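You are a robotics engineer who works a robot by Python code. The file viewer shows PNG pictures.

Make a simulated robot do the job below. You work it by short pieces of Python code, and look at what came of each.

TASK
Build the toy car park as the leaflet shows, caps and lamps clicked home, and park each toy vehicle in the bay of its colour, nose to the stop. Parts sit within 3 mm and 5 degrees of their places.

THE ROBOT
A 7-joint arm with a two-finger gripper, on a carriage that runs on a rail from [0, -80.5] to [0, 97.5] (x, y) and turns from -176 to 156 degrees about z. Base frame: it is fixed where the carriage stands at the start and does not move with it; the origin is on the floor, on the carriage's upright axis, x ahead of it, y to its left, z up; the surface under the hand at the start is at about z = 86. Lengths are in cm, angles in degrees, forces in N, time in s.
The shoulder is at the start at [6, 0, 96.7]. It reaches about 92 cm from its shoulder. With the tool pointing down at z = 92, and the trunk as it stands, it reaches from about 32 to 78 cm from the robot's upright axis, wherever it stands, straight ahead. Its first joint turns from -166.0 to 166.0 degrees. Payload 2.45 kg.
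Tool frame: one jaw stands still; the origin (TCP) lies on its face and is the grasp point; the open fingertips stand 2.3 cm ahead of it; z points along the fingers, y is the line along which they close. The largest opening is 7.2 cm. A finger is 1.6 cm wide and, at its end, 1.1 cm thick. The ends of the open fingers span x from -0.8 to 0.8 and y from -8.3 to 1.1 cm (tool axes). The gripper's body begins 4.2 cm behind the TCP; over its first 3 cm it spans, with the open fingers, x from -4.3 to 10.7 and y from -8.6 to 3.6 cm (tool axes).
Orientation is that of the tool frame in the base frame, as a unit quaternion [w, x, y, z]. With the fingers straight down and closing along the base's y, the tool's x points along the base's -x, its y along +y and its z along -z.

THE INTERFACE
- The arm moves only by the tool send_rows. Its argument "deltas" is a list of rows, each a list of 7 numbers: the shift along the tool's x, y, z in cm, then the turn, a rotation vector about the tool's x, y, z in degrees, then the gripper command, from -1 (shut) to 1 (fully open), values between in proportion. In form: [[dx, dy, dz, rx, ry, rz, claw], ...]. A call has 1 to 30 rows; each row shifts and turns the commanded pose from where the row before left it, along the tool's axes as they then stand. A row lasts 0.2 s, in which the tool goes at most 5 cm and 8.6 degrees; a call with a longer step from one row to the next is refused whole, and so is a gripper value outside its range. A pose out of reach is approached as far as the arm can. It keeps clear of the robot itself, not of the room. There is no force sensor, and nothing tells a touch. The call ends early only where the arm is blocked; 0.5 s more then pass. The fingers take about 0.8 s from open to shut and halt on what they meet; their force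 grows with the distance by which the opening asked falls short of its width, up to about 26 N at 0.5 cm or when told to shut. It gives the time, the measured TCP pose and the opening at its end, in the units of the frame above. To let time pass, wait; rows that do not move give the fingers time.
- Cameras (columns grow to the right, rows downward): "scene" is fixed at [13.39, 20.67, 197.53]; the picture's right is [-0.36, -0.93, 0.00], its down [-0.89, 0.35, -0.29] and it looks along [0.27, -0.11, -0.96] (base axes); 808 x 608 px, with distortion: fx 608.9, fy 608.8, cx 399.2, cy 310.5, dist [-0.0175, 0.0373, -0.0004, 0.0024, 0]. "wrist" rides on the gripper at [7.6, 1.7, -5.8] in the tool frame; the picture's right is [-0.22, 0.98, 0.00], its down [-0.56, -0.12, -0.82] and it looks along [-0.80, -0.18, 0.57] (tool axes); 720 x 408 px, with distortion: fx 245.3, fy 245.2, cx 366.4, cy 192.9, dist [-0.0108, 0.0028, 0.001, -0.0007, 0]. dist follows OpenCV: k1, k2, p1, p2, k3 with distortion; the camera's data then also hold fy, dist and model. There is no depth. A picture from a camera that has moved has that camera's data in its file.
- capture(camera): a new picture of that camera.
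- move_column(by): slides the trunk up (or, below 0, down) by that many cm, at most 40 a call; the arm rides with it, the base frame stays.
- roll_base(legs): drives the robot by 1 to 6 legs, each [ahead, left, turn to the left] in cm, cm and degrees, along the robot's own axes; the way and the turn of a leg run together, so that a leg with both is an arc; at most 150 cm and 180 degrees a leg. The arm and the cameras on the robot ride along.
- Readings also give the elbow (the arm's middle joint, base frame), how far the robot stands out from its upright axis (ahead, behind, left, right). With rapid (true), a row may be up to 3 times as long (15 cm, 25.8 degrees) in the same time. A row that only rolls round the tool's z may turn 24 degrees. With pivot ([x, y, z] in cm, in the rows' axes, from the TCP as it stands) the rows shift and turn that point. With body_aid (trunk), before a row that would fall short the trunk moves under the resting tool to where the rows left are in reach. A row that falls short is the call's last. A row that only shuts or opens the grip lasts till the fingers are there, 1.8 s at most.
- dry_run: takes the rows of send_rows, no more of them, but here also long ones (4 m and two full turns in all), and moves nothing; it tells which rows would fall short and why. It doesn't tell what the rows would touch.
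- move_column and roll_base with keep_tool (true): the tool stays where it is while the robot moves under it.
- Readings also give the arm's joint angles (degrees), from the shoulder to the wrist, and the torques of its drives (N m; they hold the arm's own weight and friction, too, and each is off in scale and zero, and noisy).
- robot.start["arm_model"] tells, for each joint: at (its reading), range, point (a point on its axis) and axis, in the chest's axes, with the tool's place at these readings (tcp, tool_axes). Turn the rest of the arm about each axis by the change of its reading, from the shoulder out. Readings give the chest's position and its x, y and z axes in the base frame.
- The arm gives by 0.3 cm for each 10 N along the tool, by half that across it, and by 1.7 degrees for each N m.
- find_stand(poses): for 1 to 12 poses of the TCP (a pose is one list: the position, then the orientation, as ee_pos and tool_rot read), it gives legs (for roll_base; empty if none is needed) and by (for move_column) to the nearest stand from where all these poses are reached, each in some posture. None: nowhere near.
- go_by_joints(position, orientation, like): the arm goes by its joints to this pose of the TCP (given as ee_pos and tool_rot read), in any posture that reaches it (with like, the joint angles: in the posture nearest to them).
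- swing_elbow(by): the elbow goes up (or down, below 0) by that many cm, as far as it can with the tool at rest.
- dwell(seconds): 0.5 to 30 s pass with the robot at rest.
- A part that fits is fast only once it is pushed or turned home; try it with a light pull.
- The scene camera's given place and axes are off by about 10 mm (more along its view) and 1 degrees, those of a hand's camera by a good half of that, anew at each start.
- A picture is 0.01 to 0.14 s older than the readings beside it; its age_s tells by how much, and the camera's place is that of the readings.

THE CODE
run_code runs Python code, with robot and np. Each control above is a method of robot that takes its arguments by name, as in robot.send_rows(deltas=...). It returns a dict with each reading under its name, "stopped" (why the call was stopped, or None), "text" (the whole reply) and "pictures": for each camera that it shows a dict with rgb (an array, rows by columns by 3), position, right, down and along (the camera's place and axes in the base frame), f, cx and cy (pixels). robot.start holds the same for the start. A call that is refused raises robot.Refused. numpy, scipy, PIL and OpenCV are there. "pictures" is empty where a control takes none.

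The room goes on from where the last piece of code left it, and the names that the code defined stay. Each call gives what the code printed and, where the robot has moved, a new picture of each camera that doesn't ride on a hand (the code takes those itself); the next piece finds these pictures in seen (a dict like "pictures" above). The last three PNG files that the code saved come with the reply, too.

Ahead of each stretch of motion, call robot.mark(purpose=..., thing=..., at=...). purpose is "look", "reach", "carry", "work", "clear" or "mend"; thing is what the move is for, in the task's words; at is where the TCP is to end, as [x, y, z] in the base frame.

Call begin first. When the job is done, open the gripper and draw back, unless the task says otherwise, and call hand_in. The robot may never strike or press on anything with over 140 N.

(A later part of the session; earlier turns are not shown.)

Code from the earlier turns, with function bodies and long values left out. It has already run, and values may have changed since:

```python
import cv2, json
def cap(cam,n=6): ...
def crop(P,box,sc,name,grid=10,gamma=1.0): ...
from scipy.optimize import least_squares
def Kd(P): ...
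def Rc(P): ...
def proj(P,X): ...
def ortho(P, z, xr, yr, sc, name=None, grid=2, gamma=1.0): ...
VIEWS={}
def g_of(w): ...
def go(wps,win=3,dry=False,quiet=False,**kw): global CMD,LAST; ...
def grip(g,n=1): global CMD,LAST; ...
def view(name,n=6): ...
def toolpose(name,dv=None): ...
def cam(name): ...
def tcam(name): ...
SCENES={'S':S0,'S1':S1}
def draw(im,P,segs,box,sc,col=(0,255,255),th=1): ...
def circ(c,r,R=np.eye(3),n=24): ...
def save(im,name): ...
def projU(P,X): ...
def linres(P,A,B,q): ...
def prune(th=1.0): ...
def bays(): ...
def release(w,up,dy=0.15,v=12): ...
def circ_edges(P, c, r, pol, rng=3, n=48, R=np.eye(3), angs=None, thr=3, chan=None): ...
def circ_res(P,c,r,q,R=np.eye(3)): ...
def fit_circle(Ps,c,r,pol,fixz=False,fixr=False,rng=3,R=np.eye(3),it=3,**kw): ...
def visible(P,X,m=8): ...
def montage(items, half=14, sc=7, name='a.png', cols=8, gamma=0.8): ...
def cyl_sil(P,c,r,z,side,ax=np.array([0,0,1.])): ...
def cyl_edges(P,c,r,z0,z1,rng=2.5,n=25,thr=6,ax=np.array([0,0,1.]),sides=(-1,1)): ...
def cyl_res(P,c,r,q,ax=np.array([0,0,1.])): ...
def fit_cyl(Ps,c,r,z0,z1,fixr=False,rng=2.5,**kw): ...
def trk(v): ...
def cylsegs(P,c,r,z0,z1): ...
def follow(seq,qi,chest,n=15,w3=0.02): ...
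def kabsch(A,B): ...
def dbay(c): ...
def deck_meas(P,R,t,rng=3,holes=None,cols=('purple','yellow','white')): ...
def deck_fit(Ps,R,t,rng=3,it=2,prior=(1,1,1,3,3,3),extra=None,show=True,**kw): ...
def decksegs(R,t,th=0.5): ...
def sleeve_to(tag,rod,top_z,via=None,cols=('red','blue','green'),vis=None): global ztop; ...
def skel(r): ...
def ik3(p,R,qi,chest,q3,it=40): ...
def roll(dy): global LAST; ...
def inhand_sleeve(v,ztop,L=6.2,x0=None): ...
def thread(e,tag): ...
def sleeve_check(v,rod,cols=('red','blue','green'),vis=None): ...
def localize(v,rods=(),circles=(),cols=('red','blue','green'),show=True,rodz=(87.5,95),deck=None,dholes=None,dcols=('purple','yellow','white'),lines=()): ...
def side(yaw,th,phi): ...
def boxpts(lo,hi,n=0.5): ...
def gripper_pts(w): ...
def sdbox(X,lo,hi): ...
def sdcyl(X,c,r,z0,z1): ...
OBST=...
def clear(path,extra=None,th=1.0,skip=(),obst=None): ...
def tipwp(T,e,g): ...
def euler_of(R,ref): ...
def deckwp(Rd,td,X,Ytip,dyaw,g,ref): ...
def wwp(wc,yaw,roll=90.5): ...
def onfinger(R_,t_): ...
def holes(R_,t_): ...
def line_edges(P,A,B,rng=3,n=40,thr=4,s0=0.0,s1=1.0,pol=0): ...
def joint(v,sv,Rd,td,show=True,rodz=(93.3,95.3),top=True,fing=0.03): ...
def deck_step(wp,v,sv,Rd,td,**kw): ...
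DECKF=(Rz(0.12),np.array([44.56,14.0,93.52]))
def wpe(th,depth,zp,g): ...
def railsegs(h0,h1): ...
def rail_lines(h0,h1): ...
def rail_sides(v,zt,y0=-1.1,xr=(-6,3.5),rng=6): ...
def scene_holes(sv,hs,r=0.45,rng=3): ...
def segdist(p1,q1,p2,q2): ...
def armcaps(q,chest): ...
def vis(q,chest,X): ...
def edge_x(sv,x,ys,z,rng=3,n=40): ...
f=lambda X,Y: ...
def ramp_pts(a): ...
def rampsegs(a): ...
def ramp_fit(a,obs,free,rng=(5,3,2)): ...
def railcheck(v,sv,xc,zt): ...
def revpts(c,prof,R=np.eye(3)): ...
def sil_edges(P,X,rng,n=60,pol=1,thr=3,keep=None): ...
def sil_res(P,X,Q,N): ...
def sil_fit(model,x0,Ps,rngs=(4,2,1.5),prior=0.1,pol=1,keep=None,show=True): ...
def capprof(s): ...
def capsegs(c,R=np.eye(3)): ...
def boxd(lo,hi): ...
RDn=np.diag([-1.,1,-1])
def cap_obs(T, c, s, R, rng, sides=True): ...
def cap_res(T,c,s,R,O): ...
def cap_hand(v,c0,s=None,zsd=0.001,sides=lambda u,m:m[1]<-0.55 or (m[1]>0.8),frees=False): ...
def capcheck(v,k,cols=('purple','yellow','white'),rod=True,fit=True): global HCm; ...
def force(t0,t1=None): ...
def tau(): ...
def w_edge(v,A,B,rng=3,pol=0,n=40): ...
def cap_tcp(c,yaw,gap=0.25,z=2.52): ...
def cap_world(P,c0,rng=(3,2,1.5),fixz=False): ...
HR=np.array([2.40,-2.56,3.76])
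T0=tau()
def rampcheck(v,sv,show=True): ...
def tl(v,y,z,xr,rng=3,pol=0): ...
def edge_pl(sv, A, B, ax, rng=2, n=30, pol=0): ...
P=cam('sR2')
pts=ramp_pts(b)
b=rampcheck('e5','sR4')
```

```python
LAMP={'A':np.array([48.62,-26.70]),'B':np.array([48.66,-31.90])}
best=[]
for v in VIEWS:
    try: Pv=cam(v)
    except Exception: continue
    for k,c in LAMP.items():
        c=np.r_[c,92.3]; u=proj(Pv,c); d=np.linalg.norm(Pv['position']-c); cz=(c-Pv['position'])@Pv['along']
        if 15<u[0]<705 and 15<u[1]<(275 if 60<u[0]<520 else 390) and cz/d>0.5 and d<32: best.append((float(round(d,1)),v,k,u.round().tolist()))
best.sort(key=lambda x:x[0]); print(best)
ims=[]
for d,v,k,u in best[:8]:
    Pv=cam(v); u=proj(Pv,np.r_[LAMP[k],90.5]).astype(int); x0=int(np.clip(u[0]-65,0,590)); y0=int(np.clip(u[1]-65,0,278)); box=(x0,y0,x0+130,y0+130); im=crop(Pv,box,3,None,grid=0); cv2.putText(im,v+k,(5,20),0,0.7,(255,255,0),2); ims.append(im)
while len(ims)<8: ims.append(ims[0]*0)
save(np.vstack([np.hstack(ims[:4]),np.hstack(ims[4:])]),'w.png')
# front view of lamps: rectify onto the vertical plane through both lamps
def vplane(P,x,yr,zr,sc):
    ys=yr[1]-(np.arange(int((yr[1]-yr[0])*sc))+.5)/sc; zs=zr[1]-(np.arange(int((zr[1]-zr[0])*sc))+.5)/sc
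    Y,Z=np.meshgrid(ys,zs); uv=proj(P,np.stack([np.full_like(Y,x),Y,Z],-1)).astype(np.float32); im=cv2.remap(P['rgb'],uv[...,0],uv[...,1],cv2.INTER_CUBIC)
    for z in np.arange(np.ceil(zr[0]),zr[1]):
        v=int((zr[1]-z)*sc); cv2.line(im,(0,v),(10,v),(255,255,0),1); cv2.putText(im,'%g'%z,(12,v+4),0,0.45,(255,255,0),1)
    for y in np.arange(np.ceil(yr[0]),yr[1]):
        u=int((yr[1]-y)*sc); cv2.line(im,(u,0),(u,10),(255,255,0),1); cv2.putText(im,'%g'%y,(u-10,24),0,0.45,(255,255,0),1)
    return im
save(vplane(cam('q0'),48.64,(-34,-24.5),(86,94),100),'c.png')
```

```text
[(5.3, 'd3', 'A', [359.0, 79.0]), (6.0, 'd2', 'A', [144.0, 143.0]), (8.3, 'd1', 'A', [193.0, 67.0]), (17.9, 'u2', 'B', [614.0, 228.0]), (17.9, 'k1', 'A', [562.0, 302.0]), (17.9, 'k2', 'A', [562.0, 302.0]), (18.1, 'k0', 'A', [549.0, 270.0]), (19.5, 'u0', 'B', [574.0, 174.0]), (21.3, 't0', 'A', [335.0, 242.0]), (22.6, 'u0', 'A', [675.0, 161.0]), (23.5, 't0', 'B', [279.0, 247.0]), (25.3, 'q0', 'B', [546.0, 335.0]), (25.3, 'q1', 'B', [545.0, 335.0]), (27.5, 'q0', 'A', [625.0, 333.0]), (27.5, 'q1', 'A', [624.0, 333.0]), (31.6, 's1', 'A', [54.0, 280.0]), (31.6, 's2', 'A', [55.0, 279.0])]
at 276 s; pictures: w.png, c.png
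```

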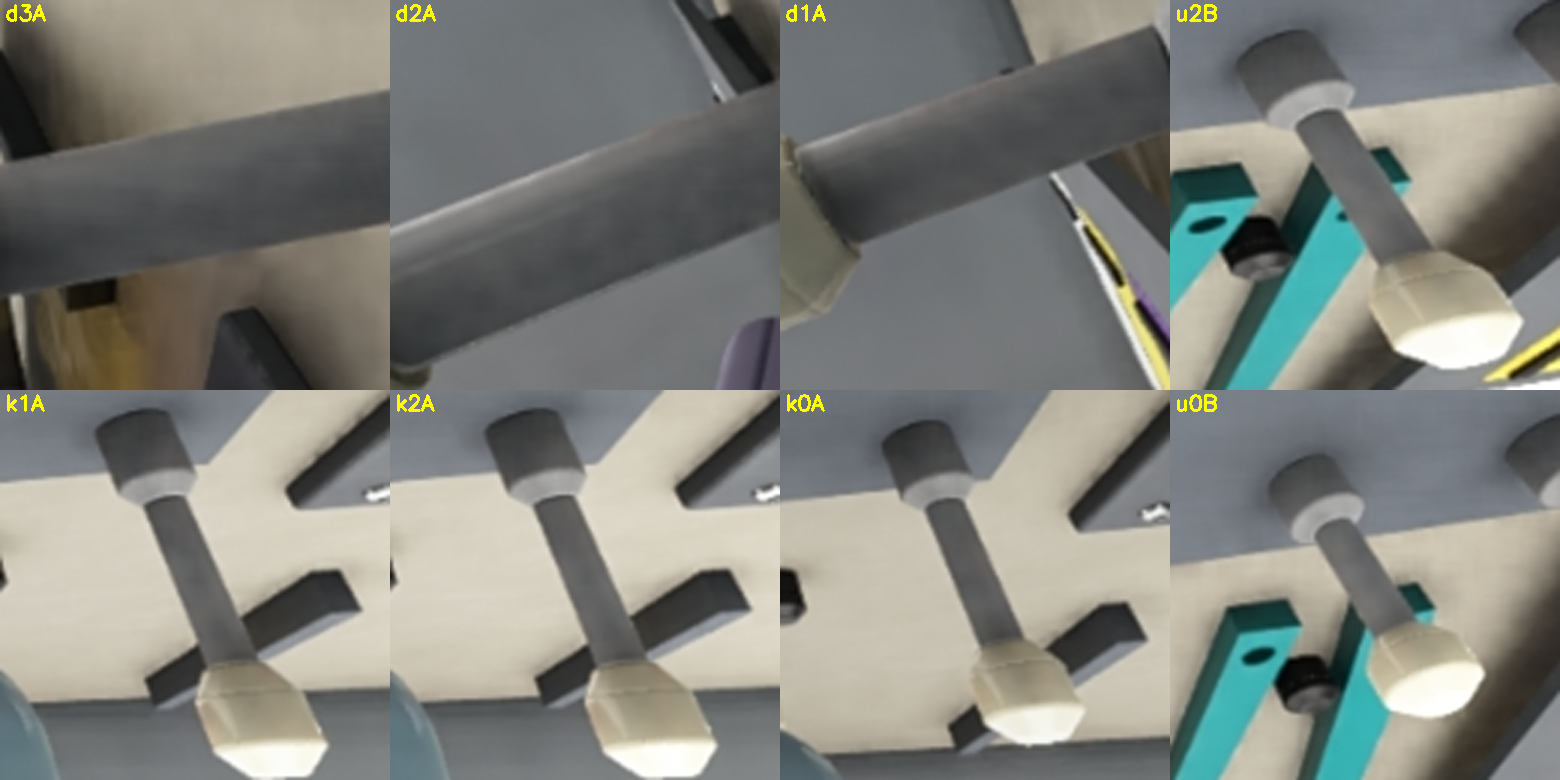

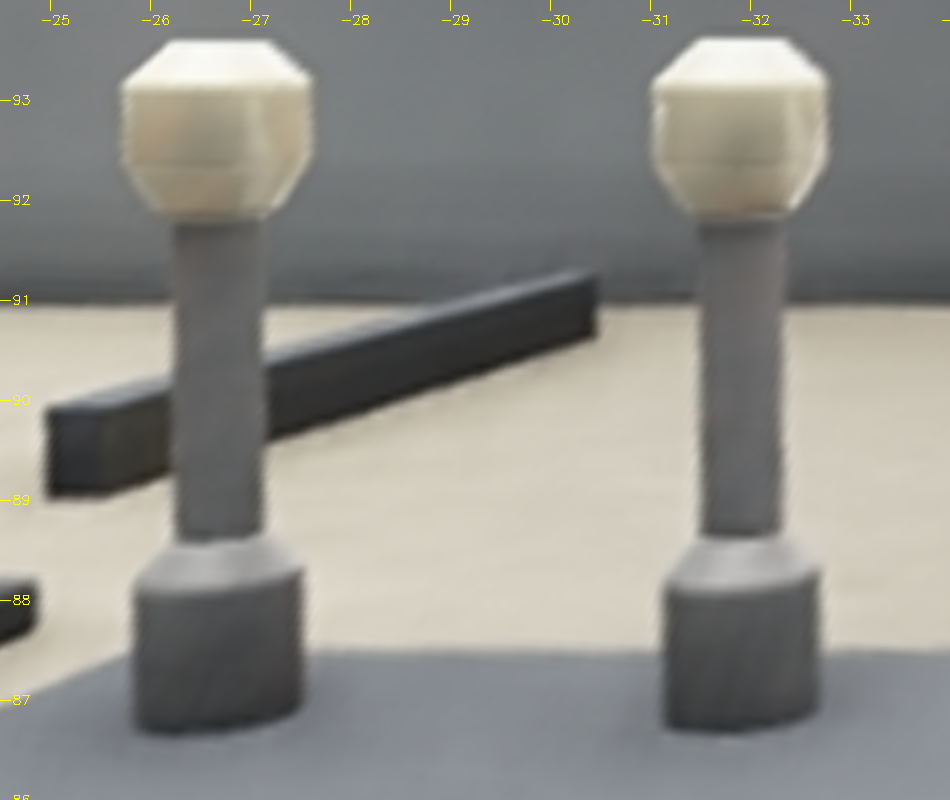

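```python
OBST['ramp']=lambda X:np.maximum(boxd((36.95,-19.8,86.7),(42.15,-2.75,93.52))(X),((X[:,2]-86.85)-(X[:,1]+19.8)*0.424)*0.92)
lampd=lambda c,z0:boxd((c[0]-.85,c[1]-.85,z0),(c[0]+.85,c[1]+.85,z0+6.75))
OBST['lamps']=lambda X:np.minimum(lampd(LAMP['A'],86.9)(X),lampd(LAMP['B'],86.9)(X))
robot.mark(purpose='clear',thing='orange ramp',at=[36.7,-8.6,95.5])
go([([None,None,90.42,None,None,None,g_of(6.4)],5,40,0.2),([36.65],5,40,0.5),([None,None,95.5],12)],win=2)
view('e6')
robot.mark(purpose='reach',thing='first lamp',at=[48.62,-25.65,92.8])
wps=[([38.5,-11.5,98,76],20,40),([48,-24.5,98.3,5,0,0,g_of(2.7)],20,40),([48.65,-25.5,96.6,0],8,30)]
rows,out=go(wps,dry=True); clear(out,th=1.5)
go(wps)
SCENES['sL0']=cap('scene',10); view('l0')
save(cv2.resize(VIEWS['l0']['rgb'],None,fx=2,fy=2,interpolation=cv2.INTER_CUBIC),'w.png')
P=cam('sL0'); box=(450,255,570,335); im=crop(P,box,10,None,grid=0); im2=im.copy()
b=ramp_fit([39.54,-11.29,90.1,17.03,5.16,6.77,1.32,0.09,86.72],[(P,[('btL','btR'),('kL','btL'),('kR','btR'),('ftL','kL'),('ftR','kR')],0.5)],[0,1,2],rng=(4,3,3)); print(b)
draw(im,P,rampsegs(b),box,10); save(np.vstack([im,im2]),'c.png')
```

```text
t 278.2 pos [36.49 -8.75 95.6 ] err [-0.16 -0.14  0.1 ] roterr [ 0.08 -0.08  0.17] w 6.32 stopped None 
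  q [32.4, 8.1, 45.9, 136.0, -20.9, 45.0, -81.7] tau [-0.69, -7.96, 0.31, -6.31, -0.19, -0.11, 0.03]
14 rows every row is in reach
{('ffinger', 'lamps'): (np.float64(0.74), 13), ('mfinger', 'lamps'): (np.float64(0.92), 13)}
t 281.3 pos [ 48.58 -25.72  96.59] err [-0.07 -0.22 -0.01] roterr [0.11 0.11 0.11] w 2.67 stopped None 
  q [33.1, 21.3, 22.6, 111.9, -25.8, 57.1, -20.2] tau [-0.87, -15.57, 0.82, -6.99, -0.18, -0.11, 0.02]
[('btL', 'btR', 30, -0.01), ('kL', 'btL', 30, 0.13), ('kR', 'btR', 30, -0.08), ('ftL', 'kL', 30, -0.0), ('ftR', 'kR', 30, -0.02)]
[ 39.55 -11.28  90.16  17.03   5.16   6.77   1.32   0.09  86.72]
at 281 s; pictures: scene, w.png, c.png
```

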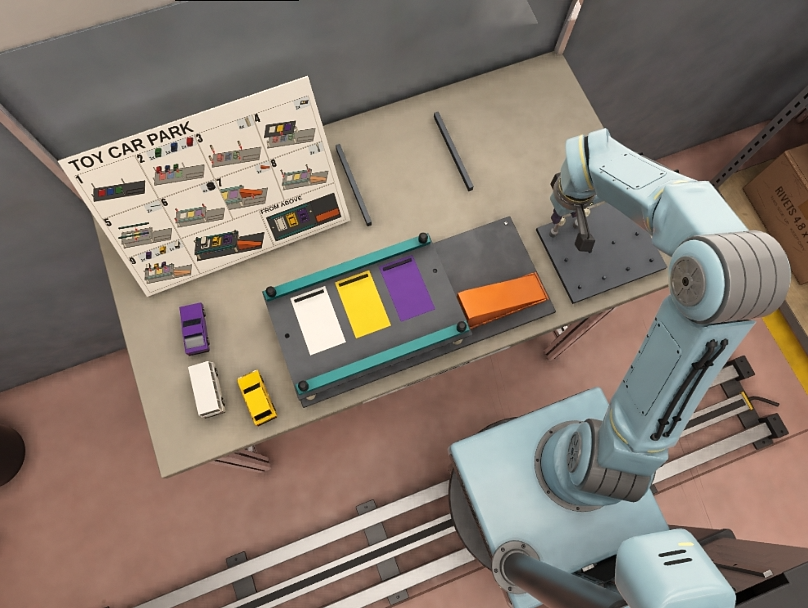

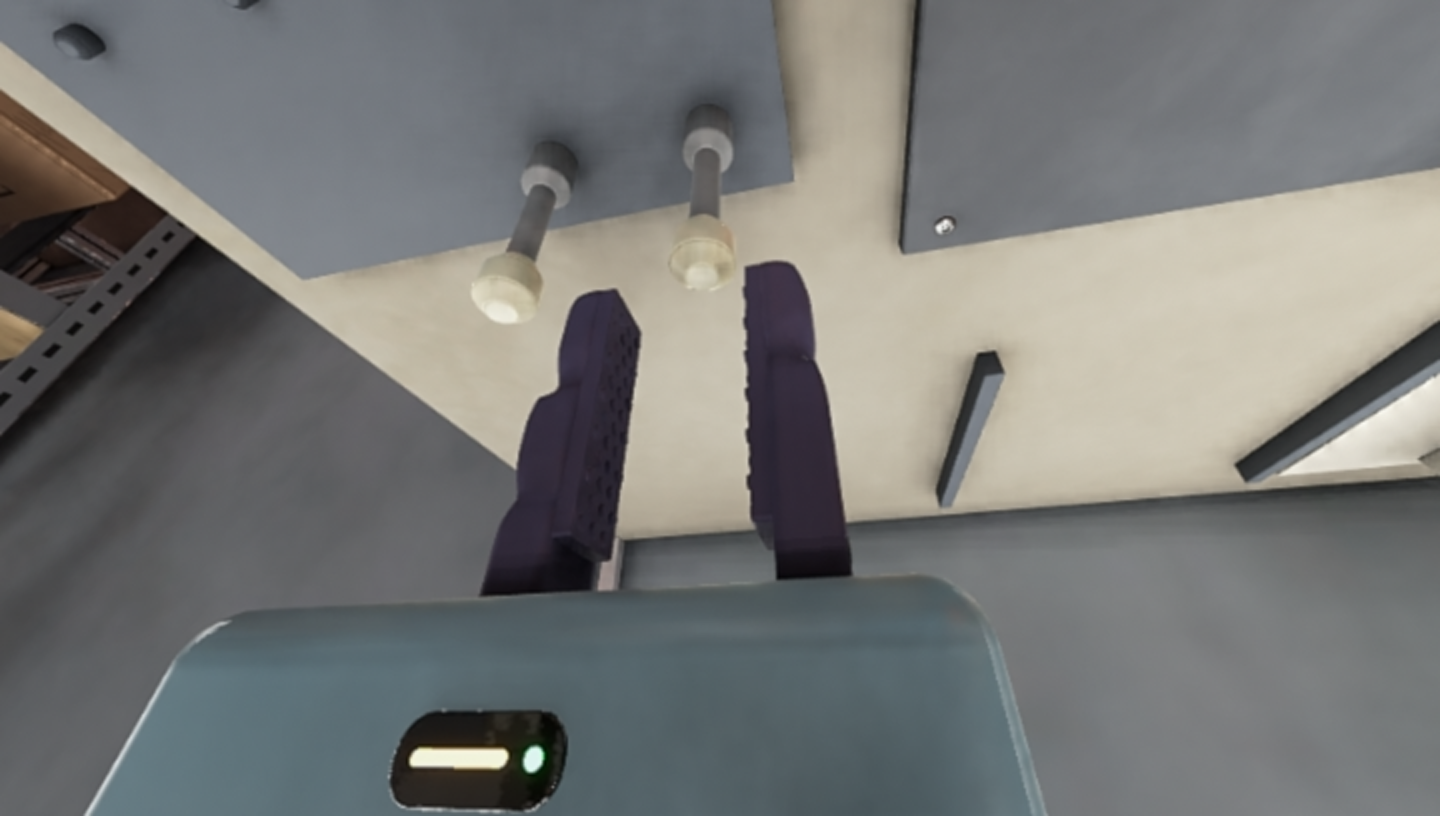

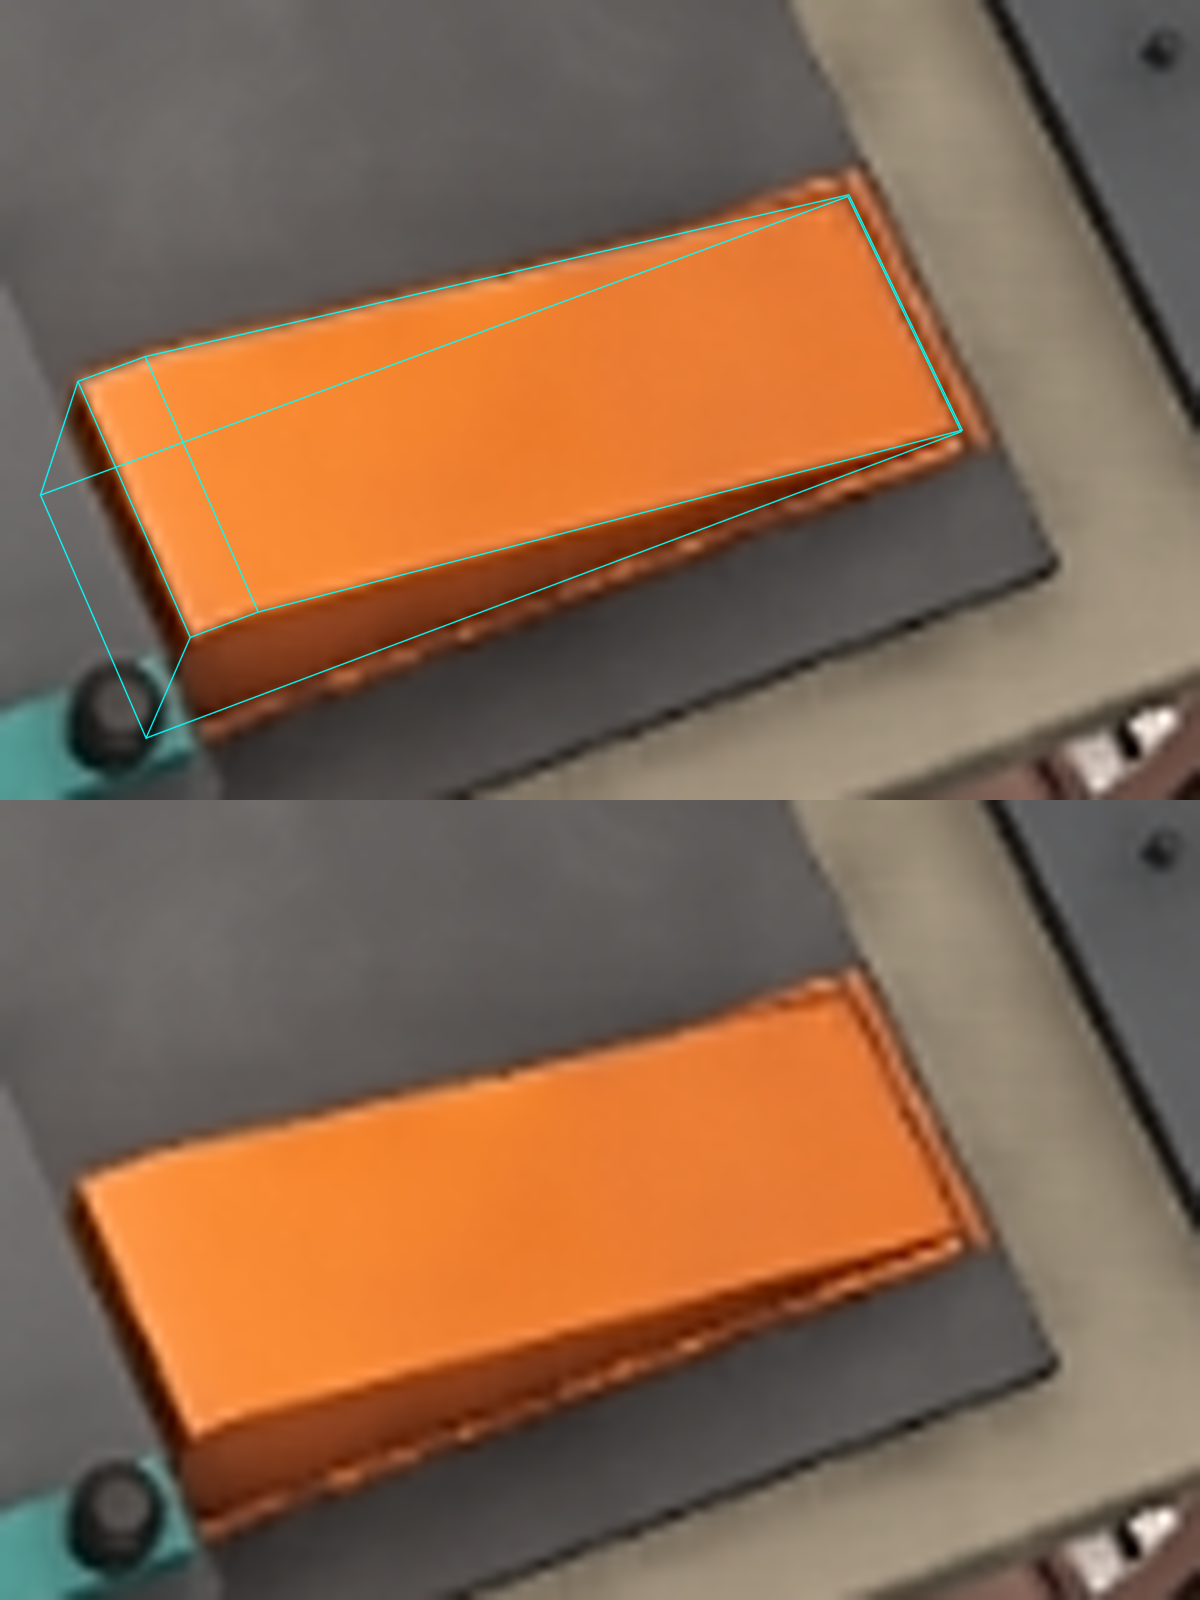

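```python
Pv=cam('l0'); print(toolpose('l0')[0])
ims=[ortho(Pv,93.15,(47,50.4),(LAMP[k][1]-1.7,LAMP[k][1]+1.7),180,None,grid=0.5,gamma=2.0) for k in 'AB']
save(np.hstack(ims),'o.png')
save(crop(Pv,(225,40,385,170),8,None,grid=10,gamma=1.3),'w.png')
colprof=lambda s:[(s[0],0),(s[0],s[1]),(s[2],s[3])]
for k in 'AB':
    x=sil_fit(lambda x:revpts(x[:3],colprof(x[3:])),[*LAMP[k],86.85,0.7,1.3,0.4,1.7],[cam(v) for v in ('l0','k0','k1','q0','u2','t0')],rngs=(3,2,1.5),prior=1,pol=0,keep=lambda u,m:m[1]<0.3)
ims=[crop(VIEWS[v],(0,0,720,408),1,None,grid=0) for v in ('d1','d2','d3')]
save(np.vstack(ims),'c.png')
```

```text
[ 48.65 -25.72  96.59]
  [ 48.6  -26.72  86.87   0.75   1.43   0.4    1.7 ] [(37, 0.64), (29, 0.76), (28, 0.97), (30, 0.14), (29, 0.12), (41, 0.45)]
  [ 48.57 -31.93  86.89   0.72   1.46   0.4    1.7 ] [(38, 0.19), (41, 0.32), (43, 0.27), (30, 0.11), (30, 0.22), (23, 0.92)]
at 281 s; pictures: o.png, w.png, c.png
```

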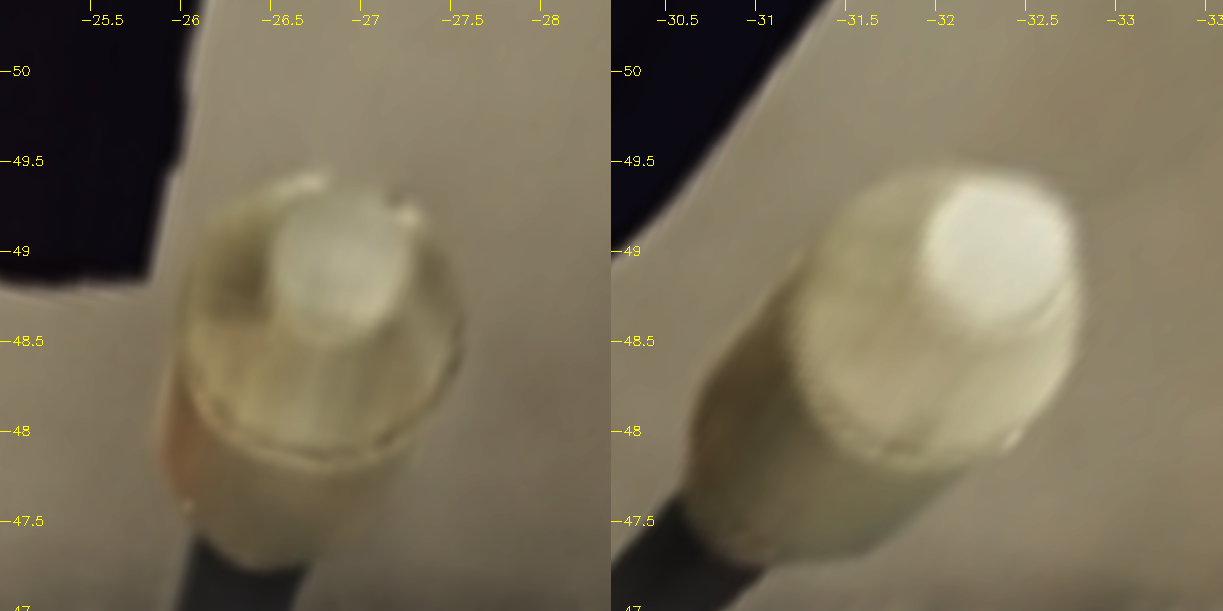

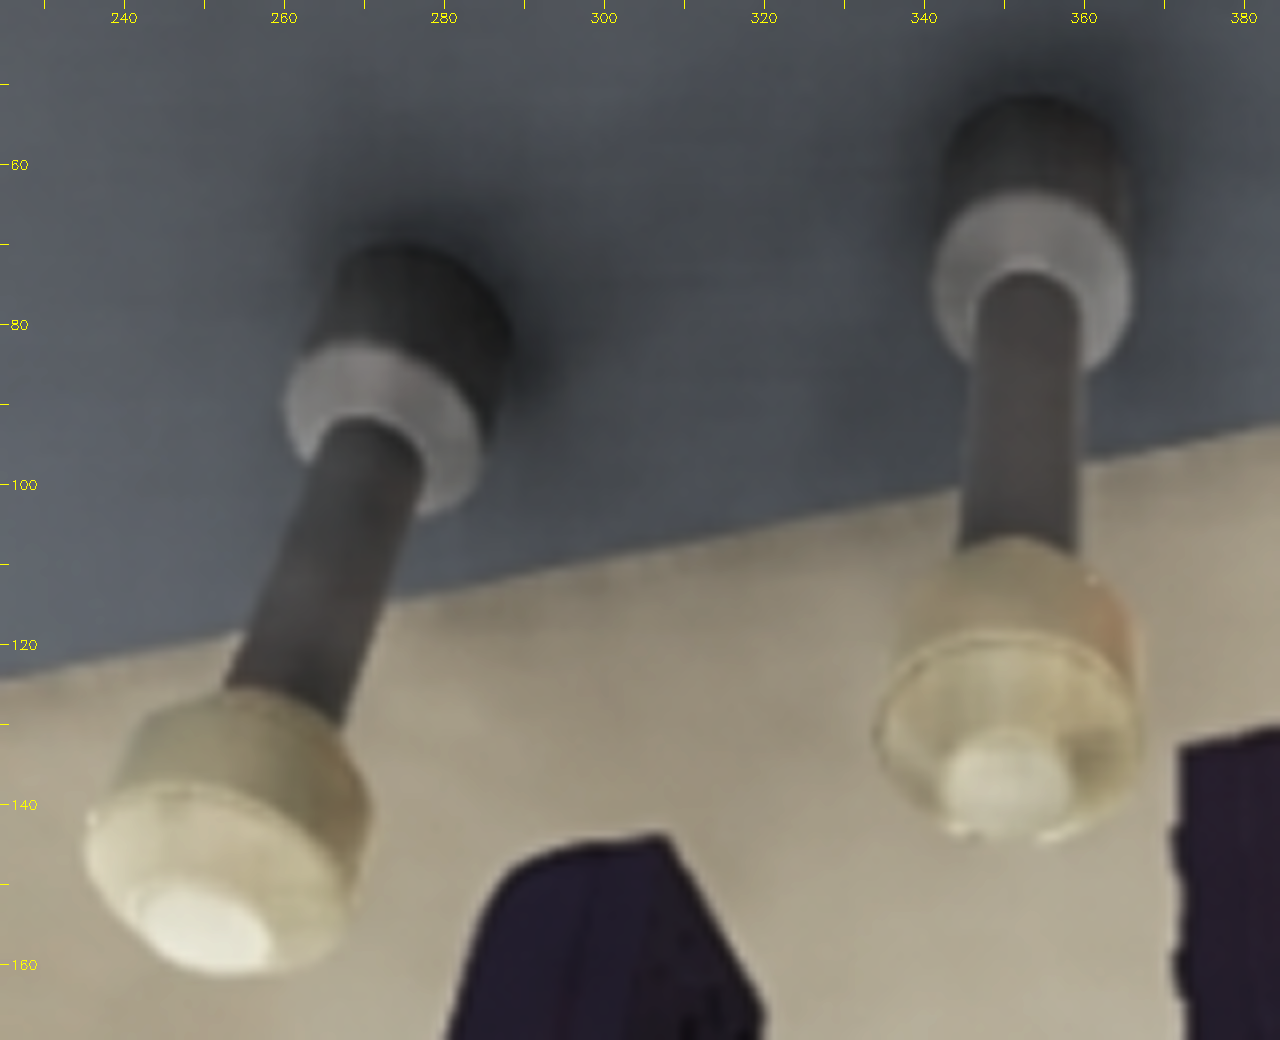

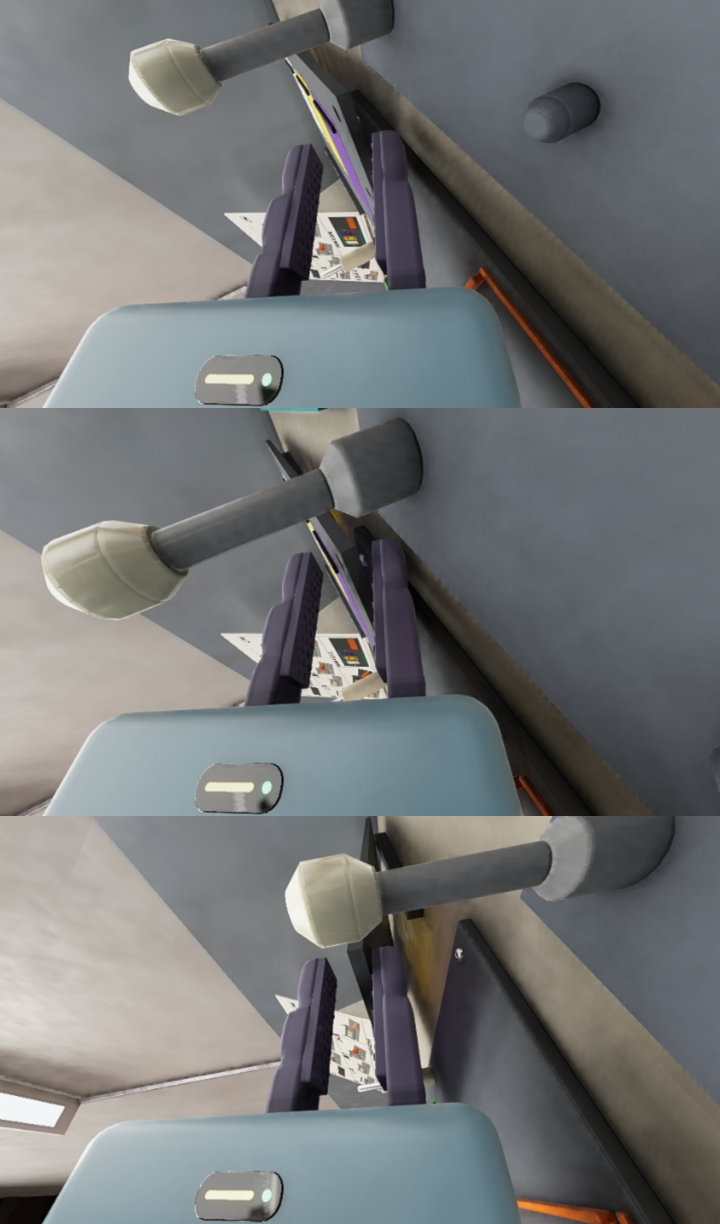

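```python
go([([48.63,-25.55,93.3],7),([48.63,-25.72,92.8],3)],win=2)
view('l1'); print(toolpose('l1')[0])
Pv=cam('l1'); save(np.hstack([ortho(Pv,93.15,(47,50.4),(-28.4,-25),180,None,grid=0.5,gamma=1.5),ortho(Pv,88.3,(47,50.4),(-28.4,-25),180,None,grid=0.5,gamma=0.7)]),'o.png')
grip(-1); view('l2')
save(np.hstack([crop(VIEWS[v],(310,60,410,240),6,None,grid=10) for v in ('l1','l2')]),'w.png')
```

```text
t 282.6 pos [ 48.44 -25.91  92.73] err [-0.19 -0.19 -0.07] roterr [0.11 0.11 0.11] w 2.67 stopped None 
  q [32.1, 24.7, 21.2, 114.7, -25.9, 50.0, -16.6] tau [-0.24, -16.43, 1.15, -6.27, -0.14, -0.1, 0.01]
[ 48.49 -25.9   92.81]
t 283.3 pos [ 48.44 -25.92  92.73] err [-0.19 -0.2  -0.07] roterr [0.   0.11 0.11] w 1.43 stopped None 
  q [32.1, 24.7, 21.2, 114.7, -25.9, 50.0, -16.6] tau [-1.14, -16.1, 1.13, -6.47, -0.16, -0.05, 0.05]
at 283 s; pictures: scene, o.png, w.png
```

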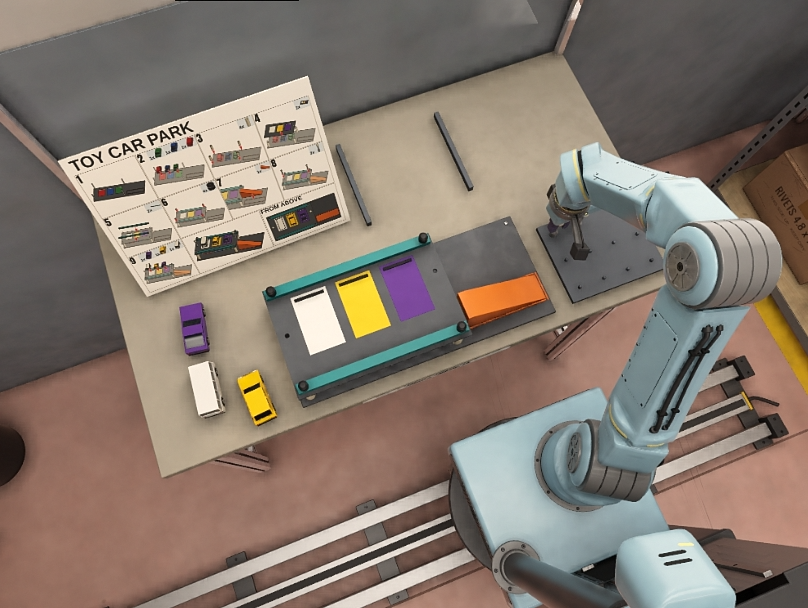

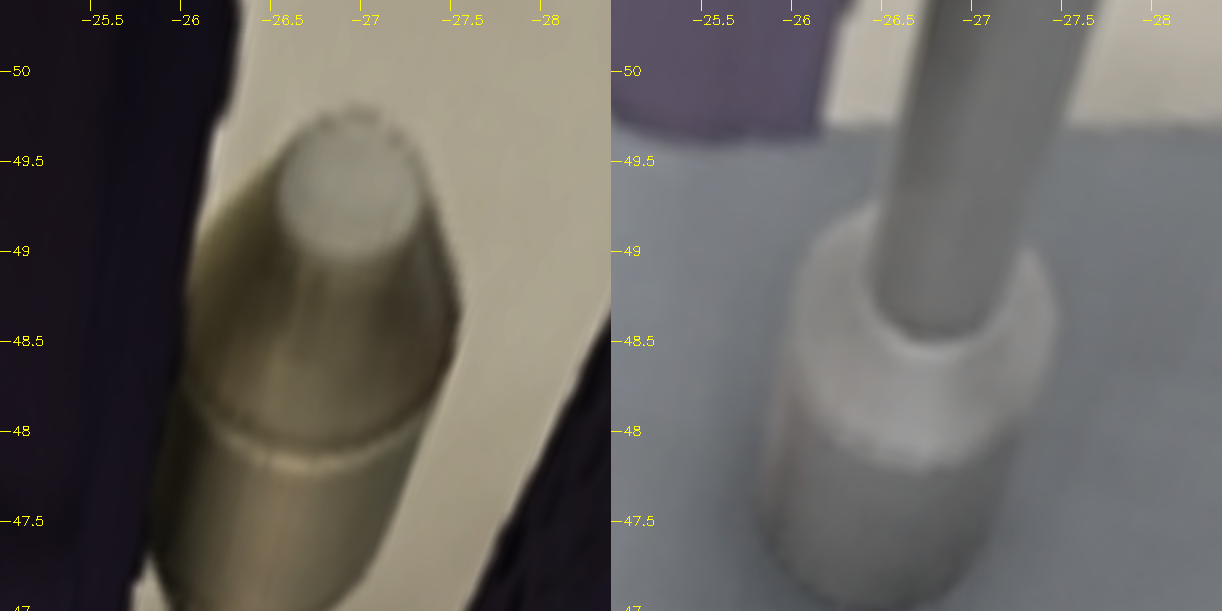

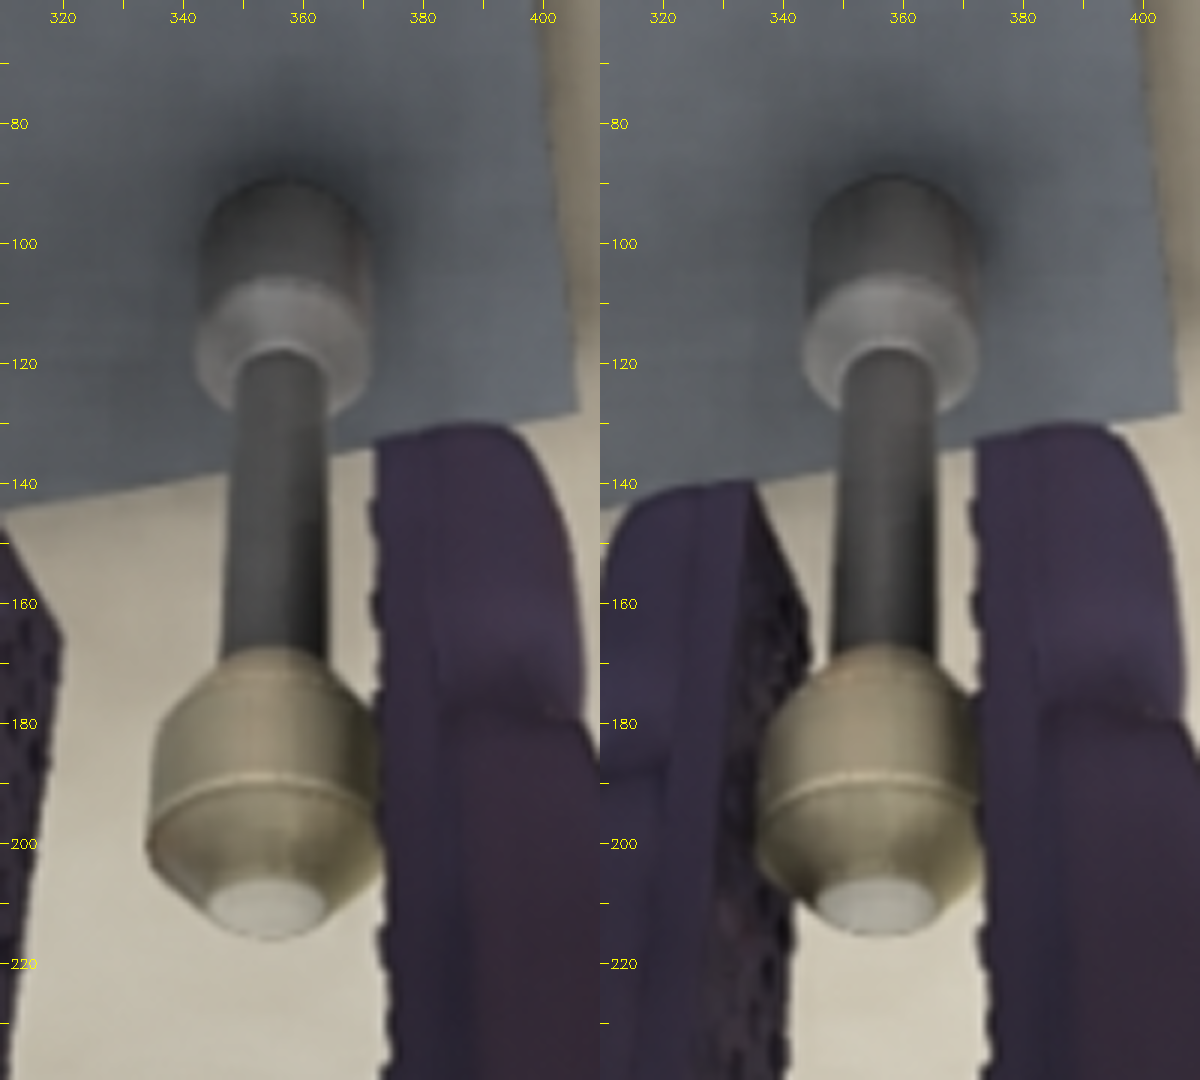

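```python
LH={'R':DECKF[0]@np.array([3,-14.5,0])+DECKF[1],'L':DECKF[0]@np.array([1,14.5,0])+DECKF[1]}; print(LH)
robot.mark(purpose='carry',thing='first lamp into the right hole of the deck',at=[47.5,0.27,99.45])
wps=[([None,None,95.0],5),([48.5,-23,99.5],16),([48,-10,102.3],20),([47.55,-0.6,102.0],18),([47.5,0.42,101.1],6)]
rows,out=go(wps,dry=True)
go(wps); T0=tau()
view('l3'); SCENES['sL1']=cap('scene',8)
save(cv2.resize(VIEWS['l3']['rgb'],None,fx=2,fy=2,interpolation=cv2.INTER_CUBIC),'c.png')
save(crop(VIEWS['l3'],(310,50,410,230),6,None,grid=10,gamma=0.8),'w.png')
```

```text
{'R': array([47.59, -0.49, 93.52]), 'L': array([45.53, 28.5 , 93.52])}
13 rows every row is in reach
t 286.2 pos [ 47.51   0.32 101.1 ] err [ 0.01 -0.1   0.  ] roterr [0.11 0.11 0.11] w 1.43 stopped None 
  q [4.2, 18.2, 29.0, 108.5, -28.3, 65.6, 11.4] tau [-0.26, -14.45, 1.38, -7.26, -0.08, -0.13, -0.03]
at 286 s; pictures: scene, c.png, w.png
```

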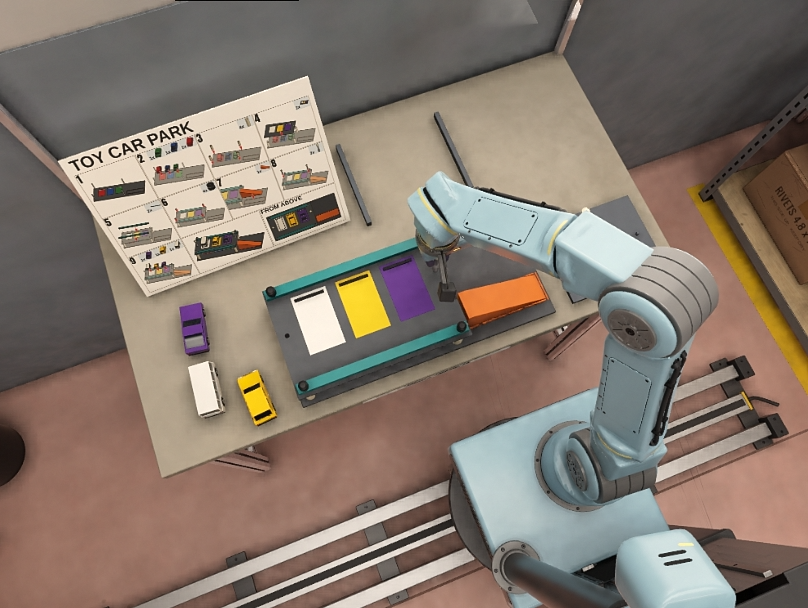

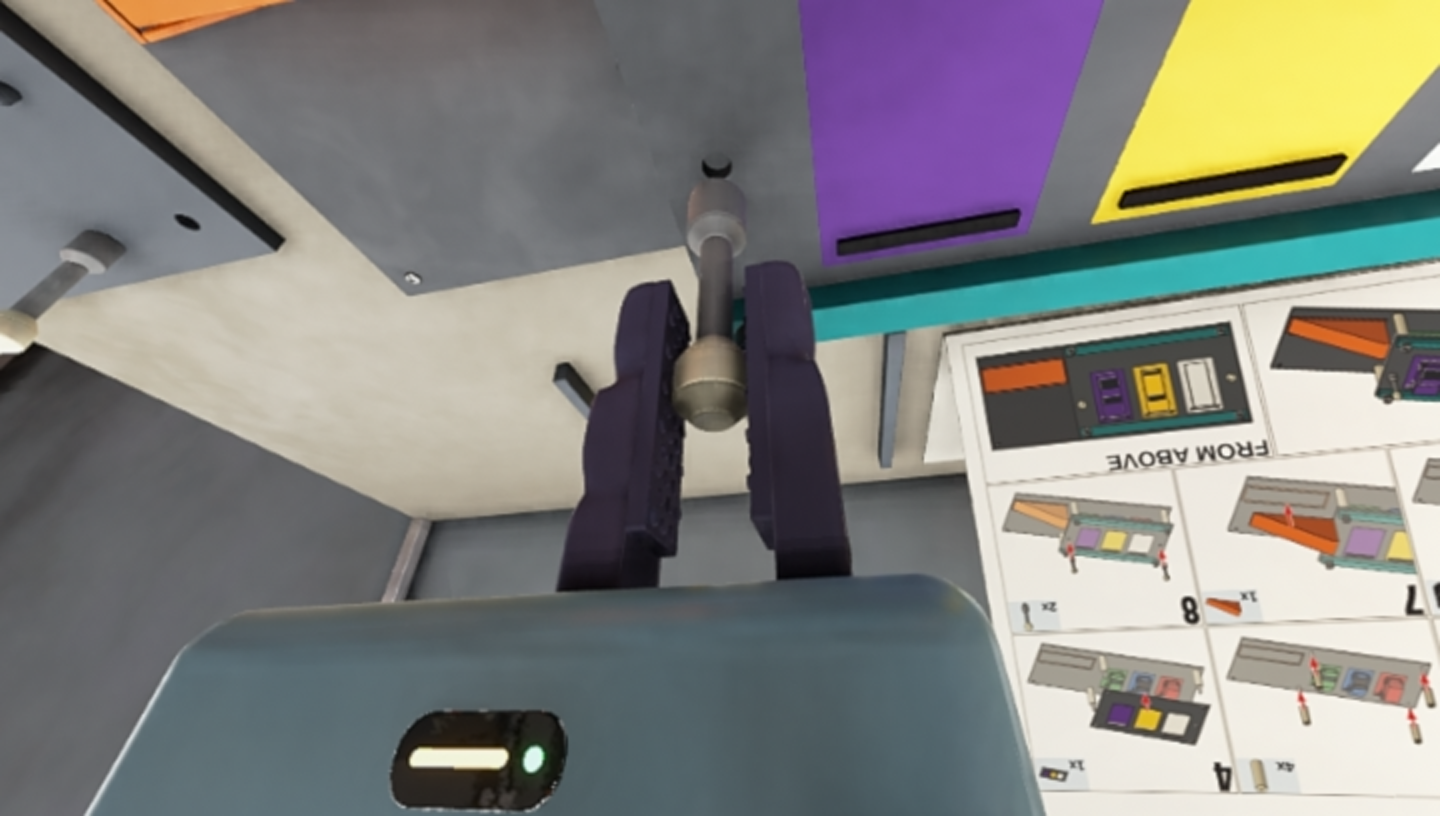

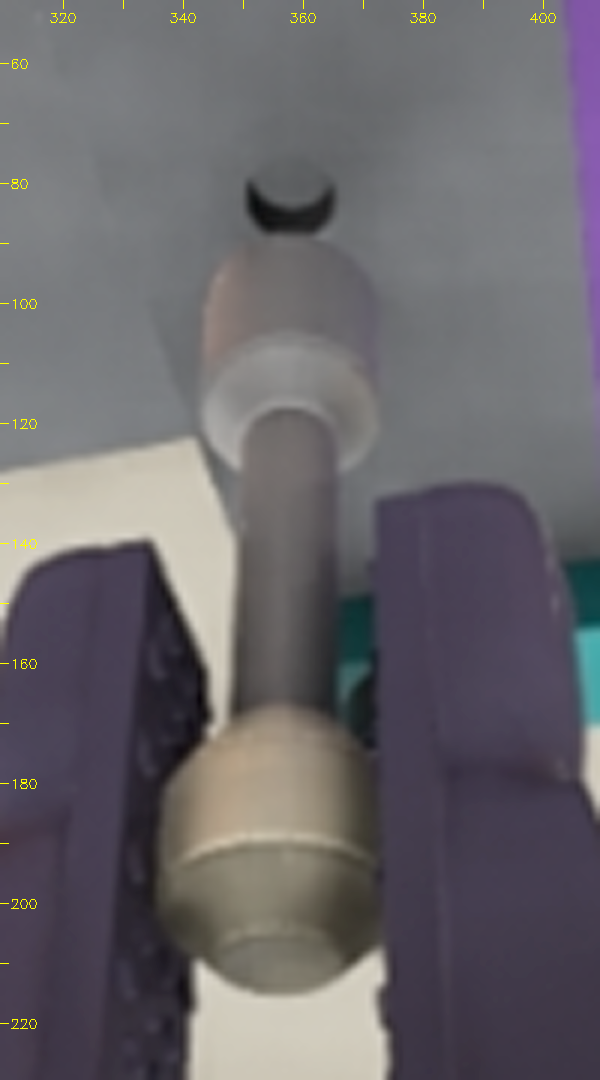

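```python
def lamp_hand(v,c0,zsd=0.001,r=0.72,h=1.43,free=False,rng=(3,2,1.5)):
    T=tcam(v); x=np.r_[c0,r,h]; x0=x.copy()
    base=lambda x:revpts(x[:3],[(x[3],0),(x[3],x[4])],RDn); top=lambda x:revpts(x[:3],[(x[3],x[4])],RDn)
    for r_ in rng:
        E=sil_edges(T,base(x),r_,pol=0,keep=lambda u,m:m[1]<0.6,n=80,thr=1.2)
        K=sil_edges(T,top(x),min(r_,2),pol=-1,keep=lambda u,m:m[1]<-0.3,n=60,thr=1.2)
        s=least_squares(lambda x:np.r_[sil_res(T,base(x),*E),sil_res(T,top(x),*K),(x[2]-x0[2])*0.3/zsd,(x[3:]-x0[3:])*(1 if free else 3000)],x,loss='soft_l1',f_scale=0.2,x_scale=0.1); x=s.x
    print(v,x.round(3).tolist(),len(E[0]),len(K[0]),np.median(np.abs(s.fun)).round(3)); return x
for v in ('l1','l2','l3'): x=lamp_hand(v,[-0.1,-0.78,5.91],free=True)
xs=lamp_hand('l2',[-0.1,-0.78,5.91],free=True); LR,LHh=xs[3:]
HL=lamp_hand('l3',[-0.1,-0.78,5.91],r=LR,h=LHh)[:3]
def lampcheck(v,k,hole=True):
    p,R=localize(v,cols=(),deck=DECKF,dholes=[])
    hl=lamp_hand(v,HL,r=LR,h=LHh)[:3]; c=p+R@hl; Pv=cam(v); hc=LH[k]
    if hole: hc,r_,i=fit_circle([Pv],LH[k],0.42,-1,fixz=True,rng=2.5,angs=np.linspace(-100,100,30)); print('hole',hc.round(3).tolist(),round(r_,3),i)
    print('TCP',p,'foot',c.round(3).tolist(),'off model hole',(c-LH[k]).round(3).tolist(),'off seen',(c-hc).round(3).tolist())
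    box=(325,60,390,135); im=crop(Pv,box,9,None,grid=0,gamma=0.8); im2=im.copy(); T=tcam(v)
    draw(im,T,circ(hl,LR)+circ(hl-[0,0,LHh],LR),box,9); draw(im,Pv,circ(LH[k],0.42)+circ(LH[k],LR),box,9,col=(255,255,0)); save(np.hstack([im,im2]),'w.png'); return c
lampcheck('l3','R')
P=cam('sL1'); u=proj(P,LH['R']).astype(int); box=(u[0]-20,u[1]-28,u[0]+20,u[1]+12); im=crop(P,box,16,None,grid=0,gamma=0.8); save(im,'c.png')
```

```text
l1 [-0.073, -0.826, 5.91, 0.747, 1.409] 53 26 0.256
l2 [-0.041, -0.758, 5.91, 0.734, 1.424] 49 26 0.23
l3 [-0.051, -0.771, 5.91, 0.743, 1.545] 60 25 0.221
l2 [-0.041, -0.758, 5.91, 0.734, 1.424] 49 26 0.23
l3 [-0.041, -0.762, 5.91, 0.734, 1.424] 58 22 0.396
l3 lines 6 rods [] circ [] dv [ 0.02 -0.02 -0.   -0.04  0.   -0.07] sd [0.03 0.01 0.02 0.07 0.09 0.07] track [ 0.08 -0.11 -0.  ] [0.02 0.12 0.06] rms 0.4
l3 [-0.041, -0.762, 5.91, 0.734, 1.424] 58 22 0.403
hole [47.523, -0.476, 93.52] 0.436 [(30, 0.19)]
TCP [ 47.58   0.31 101.1 ] foot [47.608, -0.452, 95.186] off model hole [0.018, 0.042, 1.666] off seen [0.085, 0.024, 1.666]
at 286 s; pictures: w.png, c.png
```

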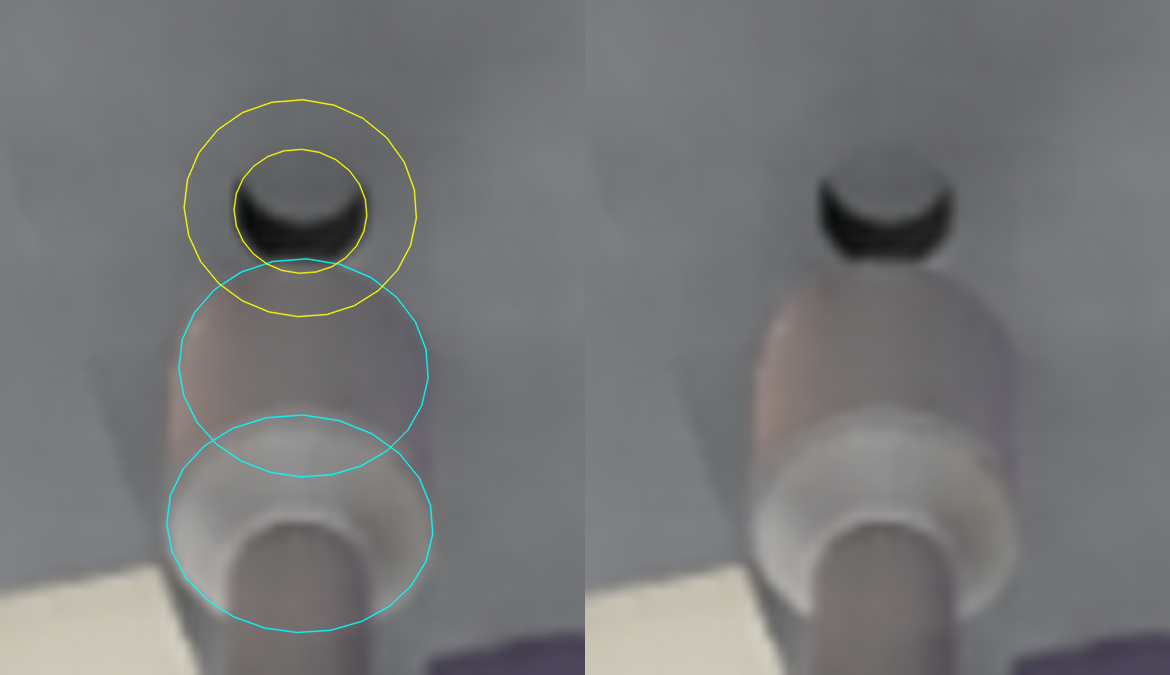

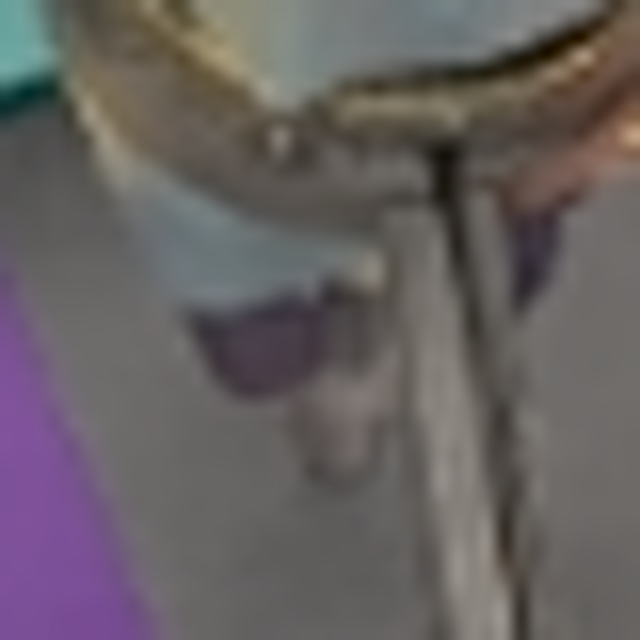

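```python
go([([47.50,0.39,100.3],3),([None,None,99.72],1.5)],win=2); F=force(T0)
view('l4'); lampcheck('l4','R',hole=False)
```

```text
t 287.5 pos [47.43  0.15 99.71] err [-0.07 -0.24 -0.01] roterr [0.11 0.11 0.11] w 1.43 stopped None 
  q [5.6, 19.2, 30.8, 110.0, -29.0, 63.2, 13.5] tau [-0.36, -14.23, 1.23, -7.25, -0.15, 0.06, -0.02]
force on hand [ 0.8  0.7 -0.3] Fz only 0.3 dtau [-0.1   0.22 -0.15  0.01 -0.07  0.19  0.01]
l4 lines 6 rods [] circ [] dv [ 0.03  0.06  0.07 -0.01 -0.01 -0.01] sd [0.03 0.01 0.02 0.07 0.09 0.07] track [-0.01 -0.18  0.07] [0.1  0.04 0.06] rms 0.56
l4 [-0.089, -0.783, 5.91, 0.734, 1.424] 57 21 0.361
TCP [47.49  0.21 99.79] foot [47.571, -0.558, 93.878] off model hole [-0.019, -0.064, 0.358] off seen [-0.019, -0.064, 0.358]
at 287 s; pictures: scene, w.png
```

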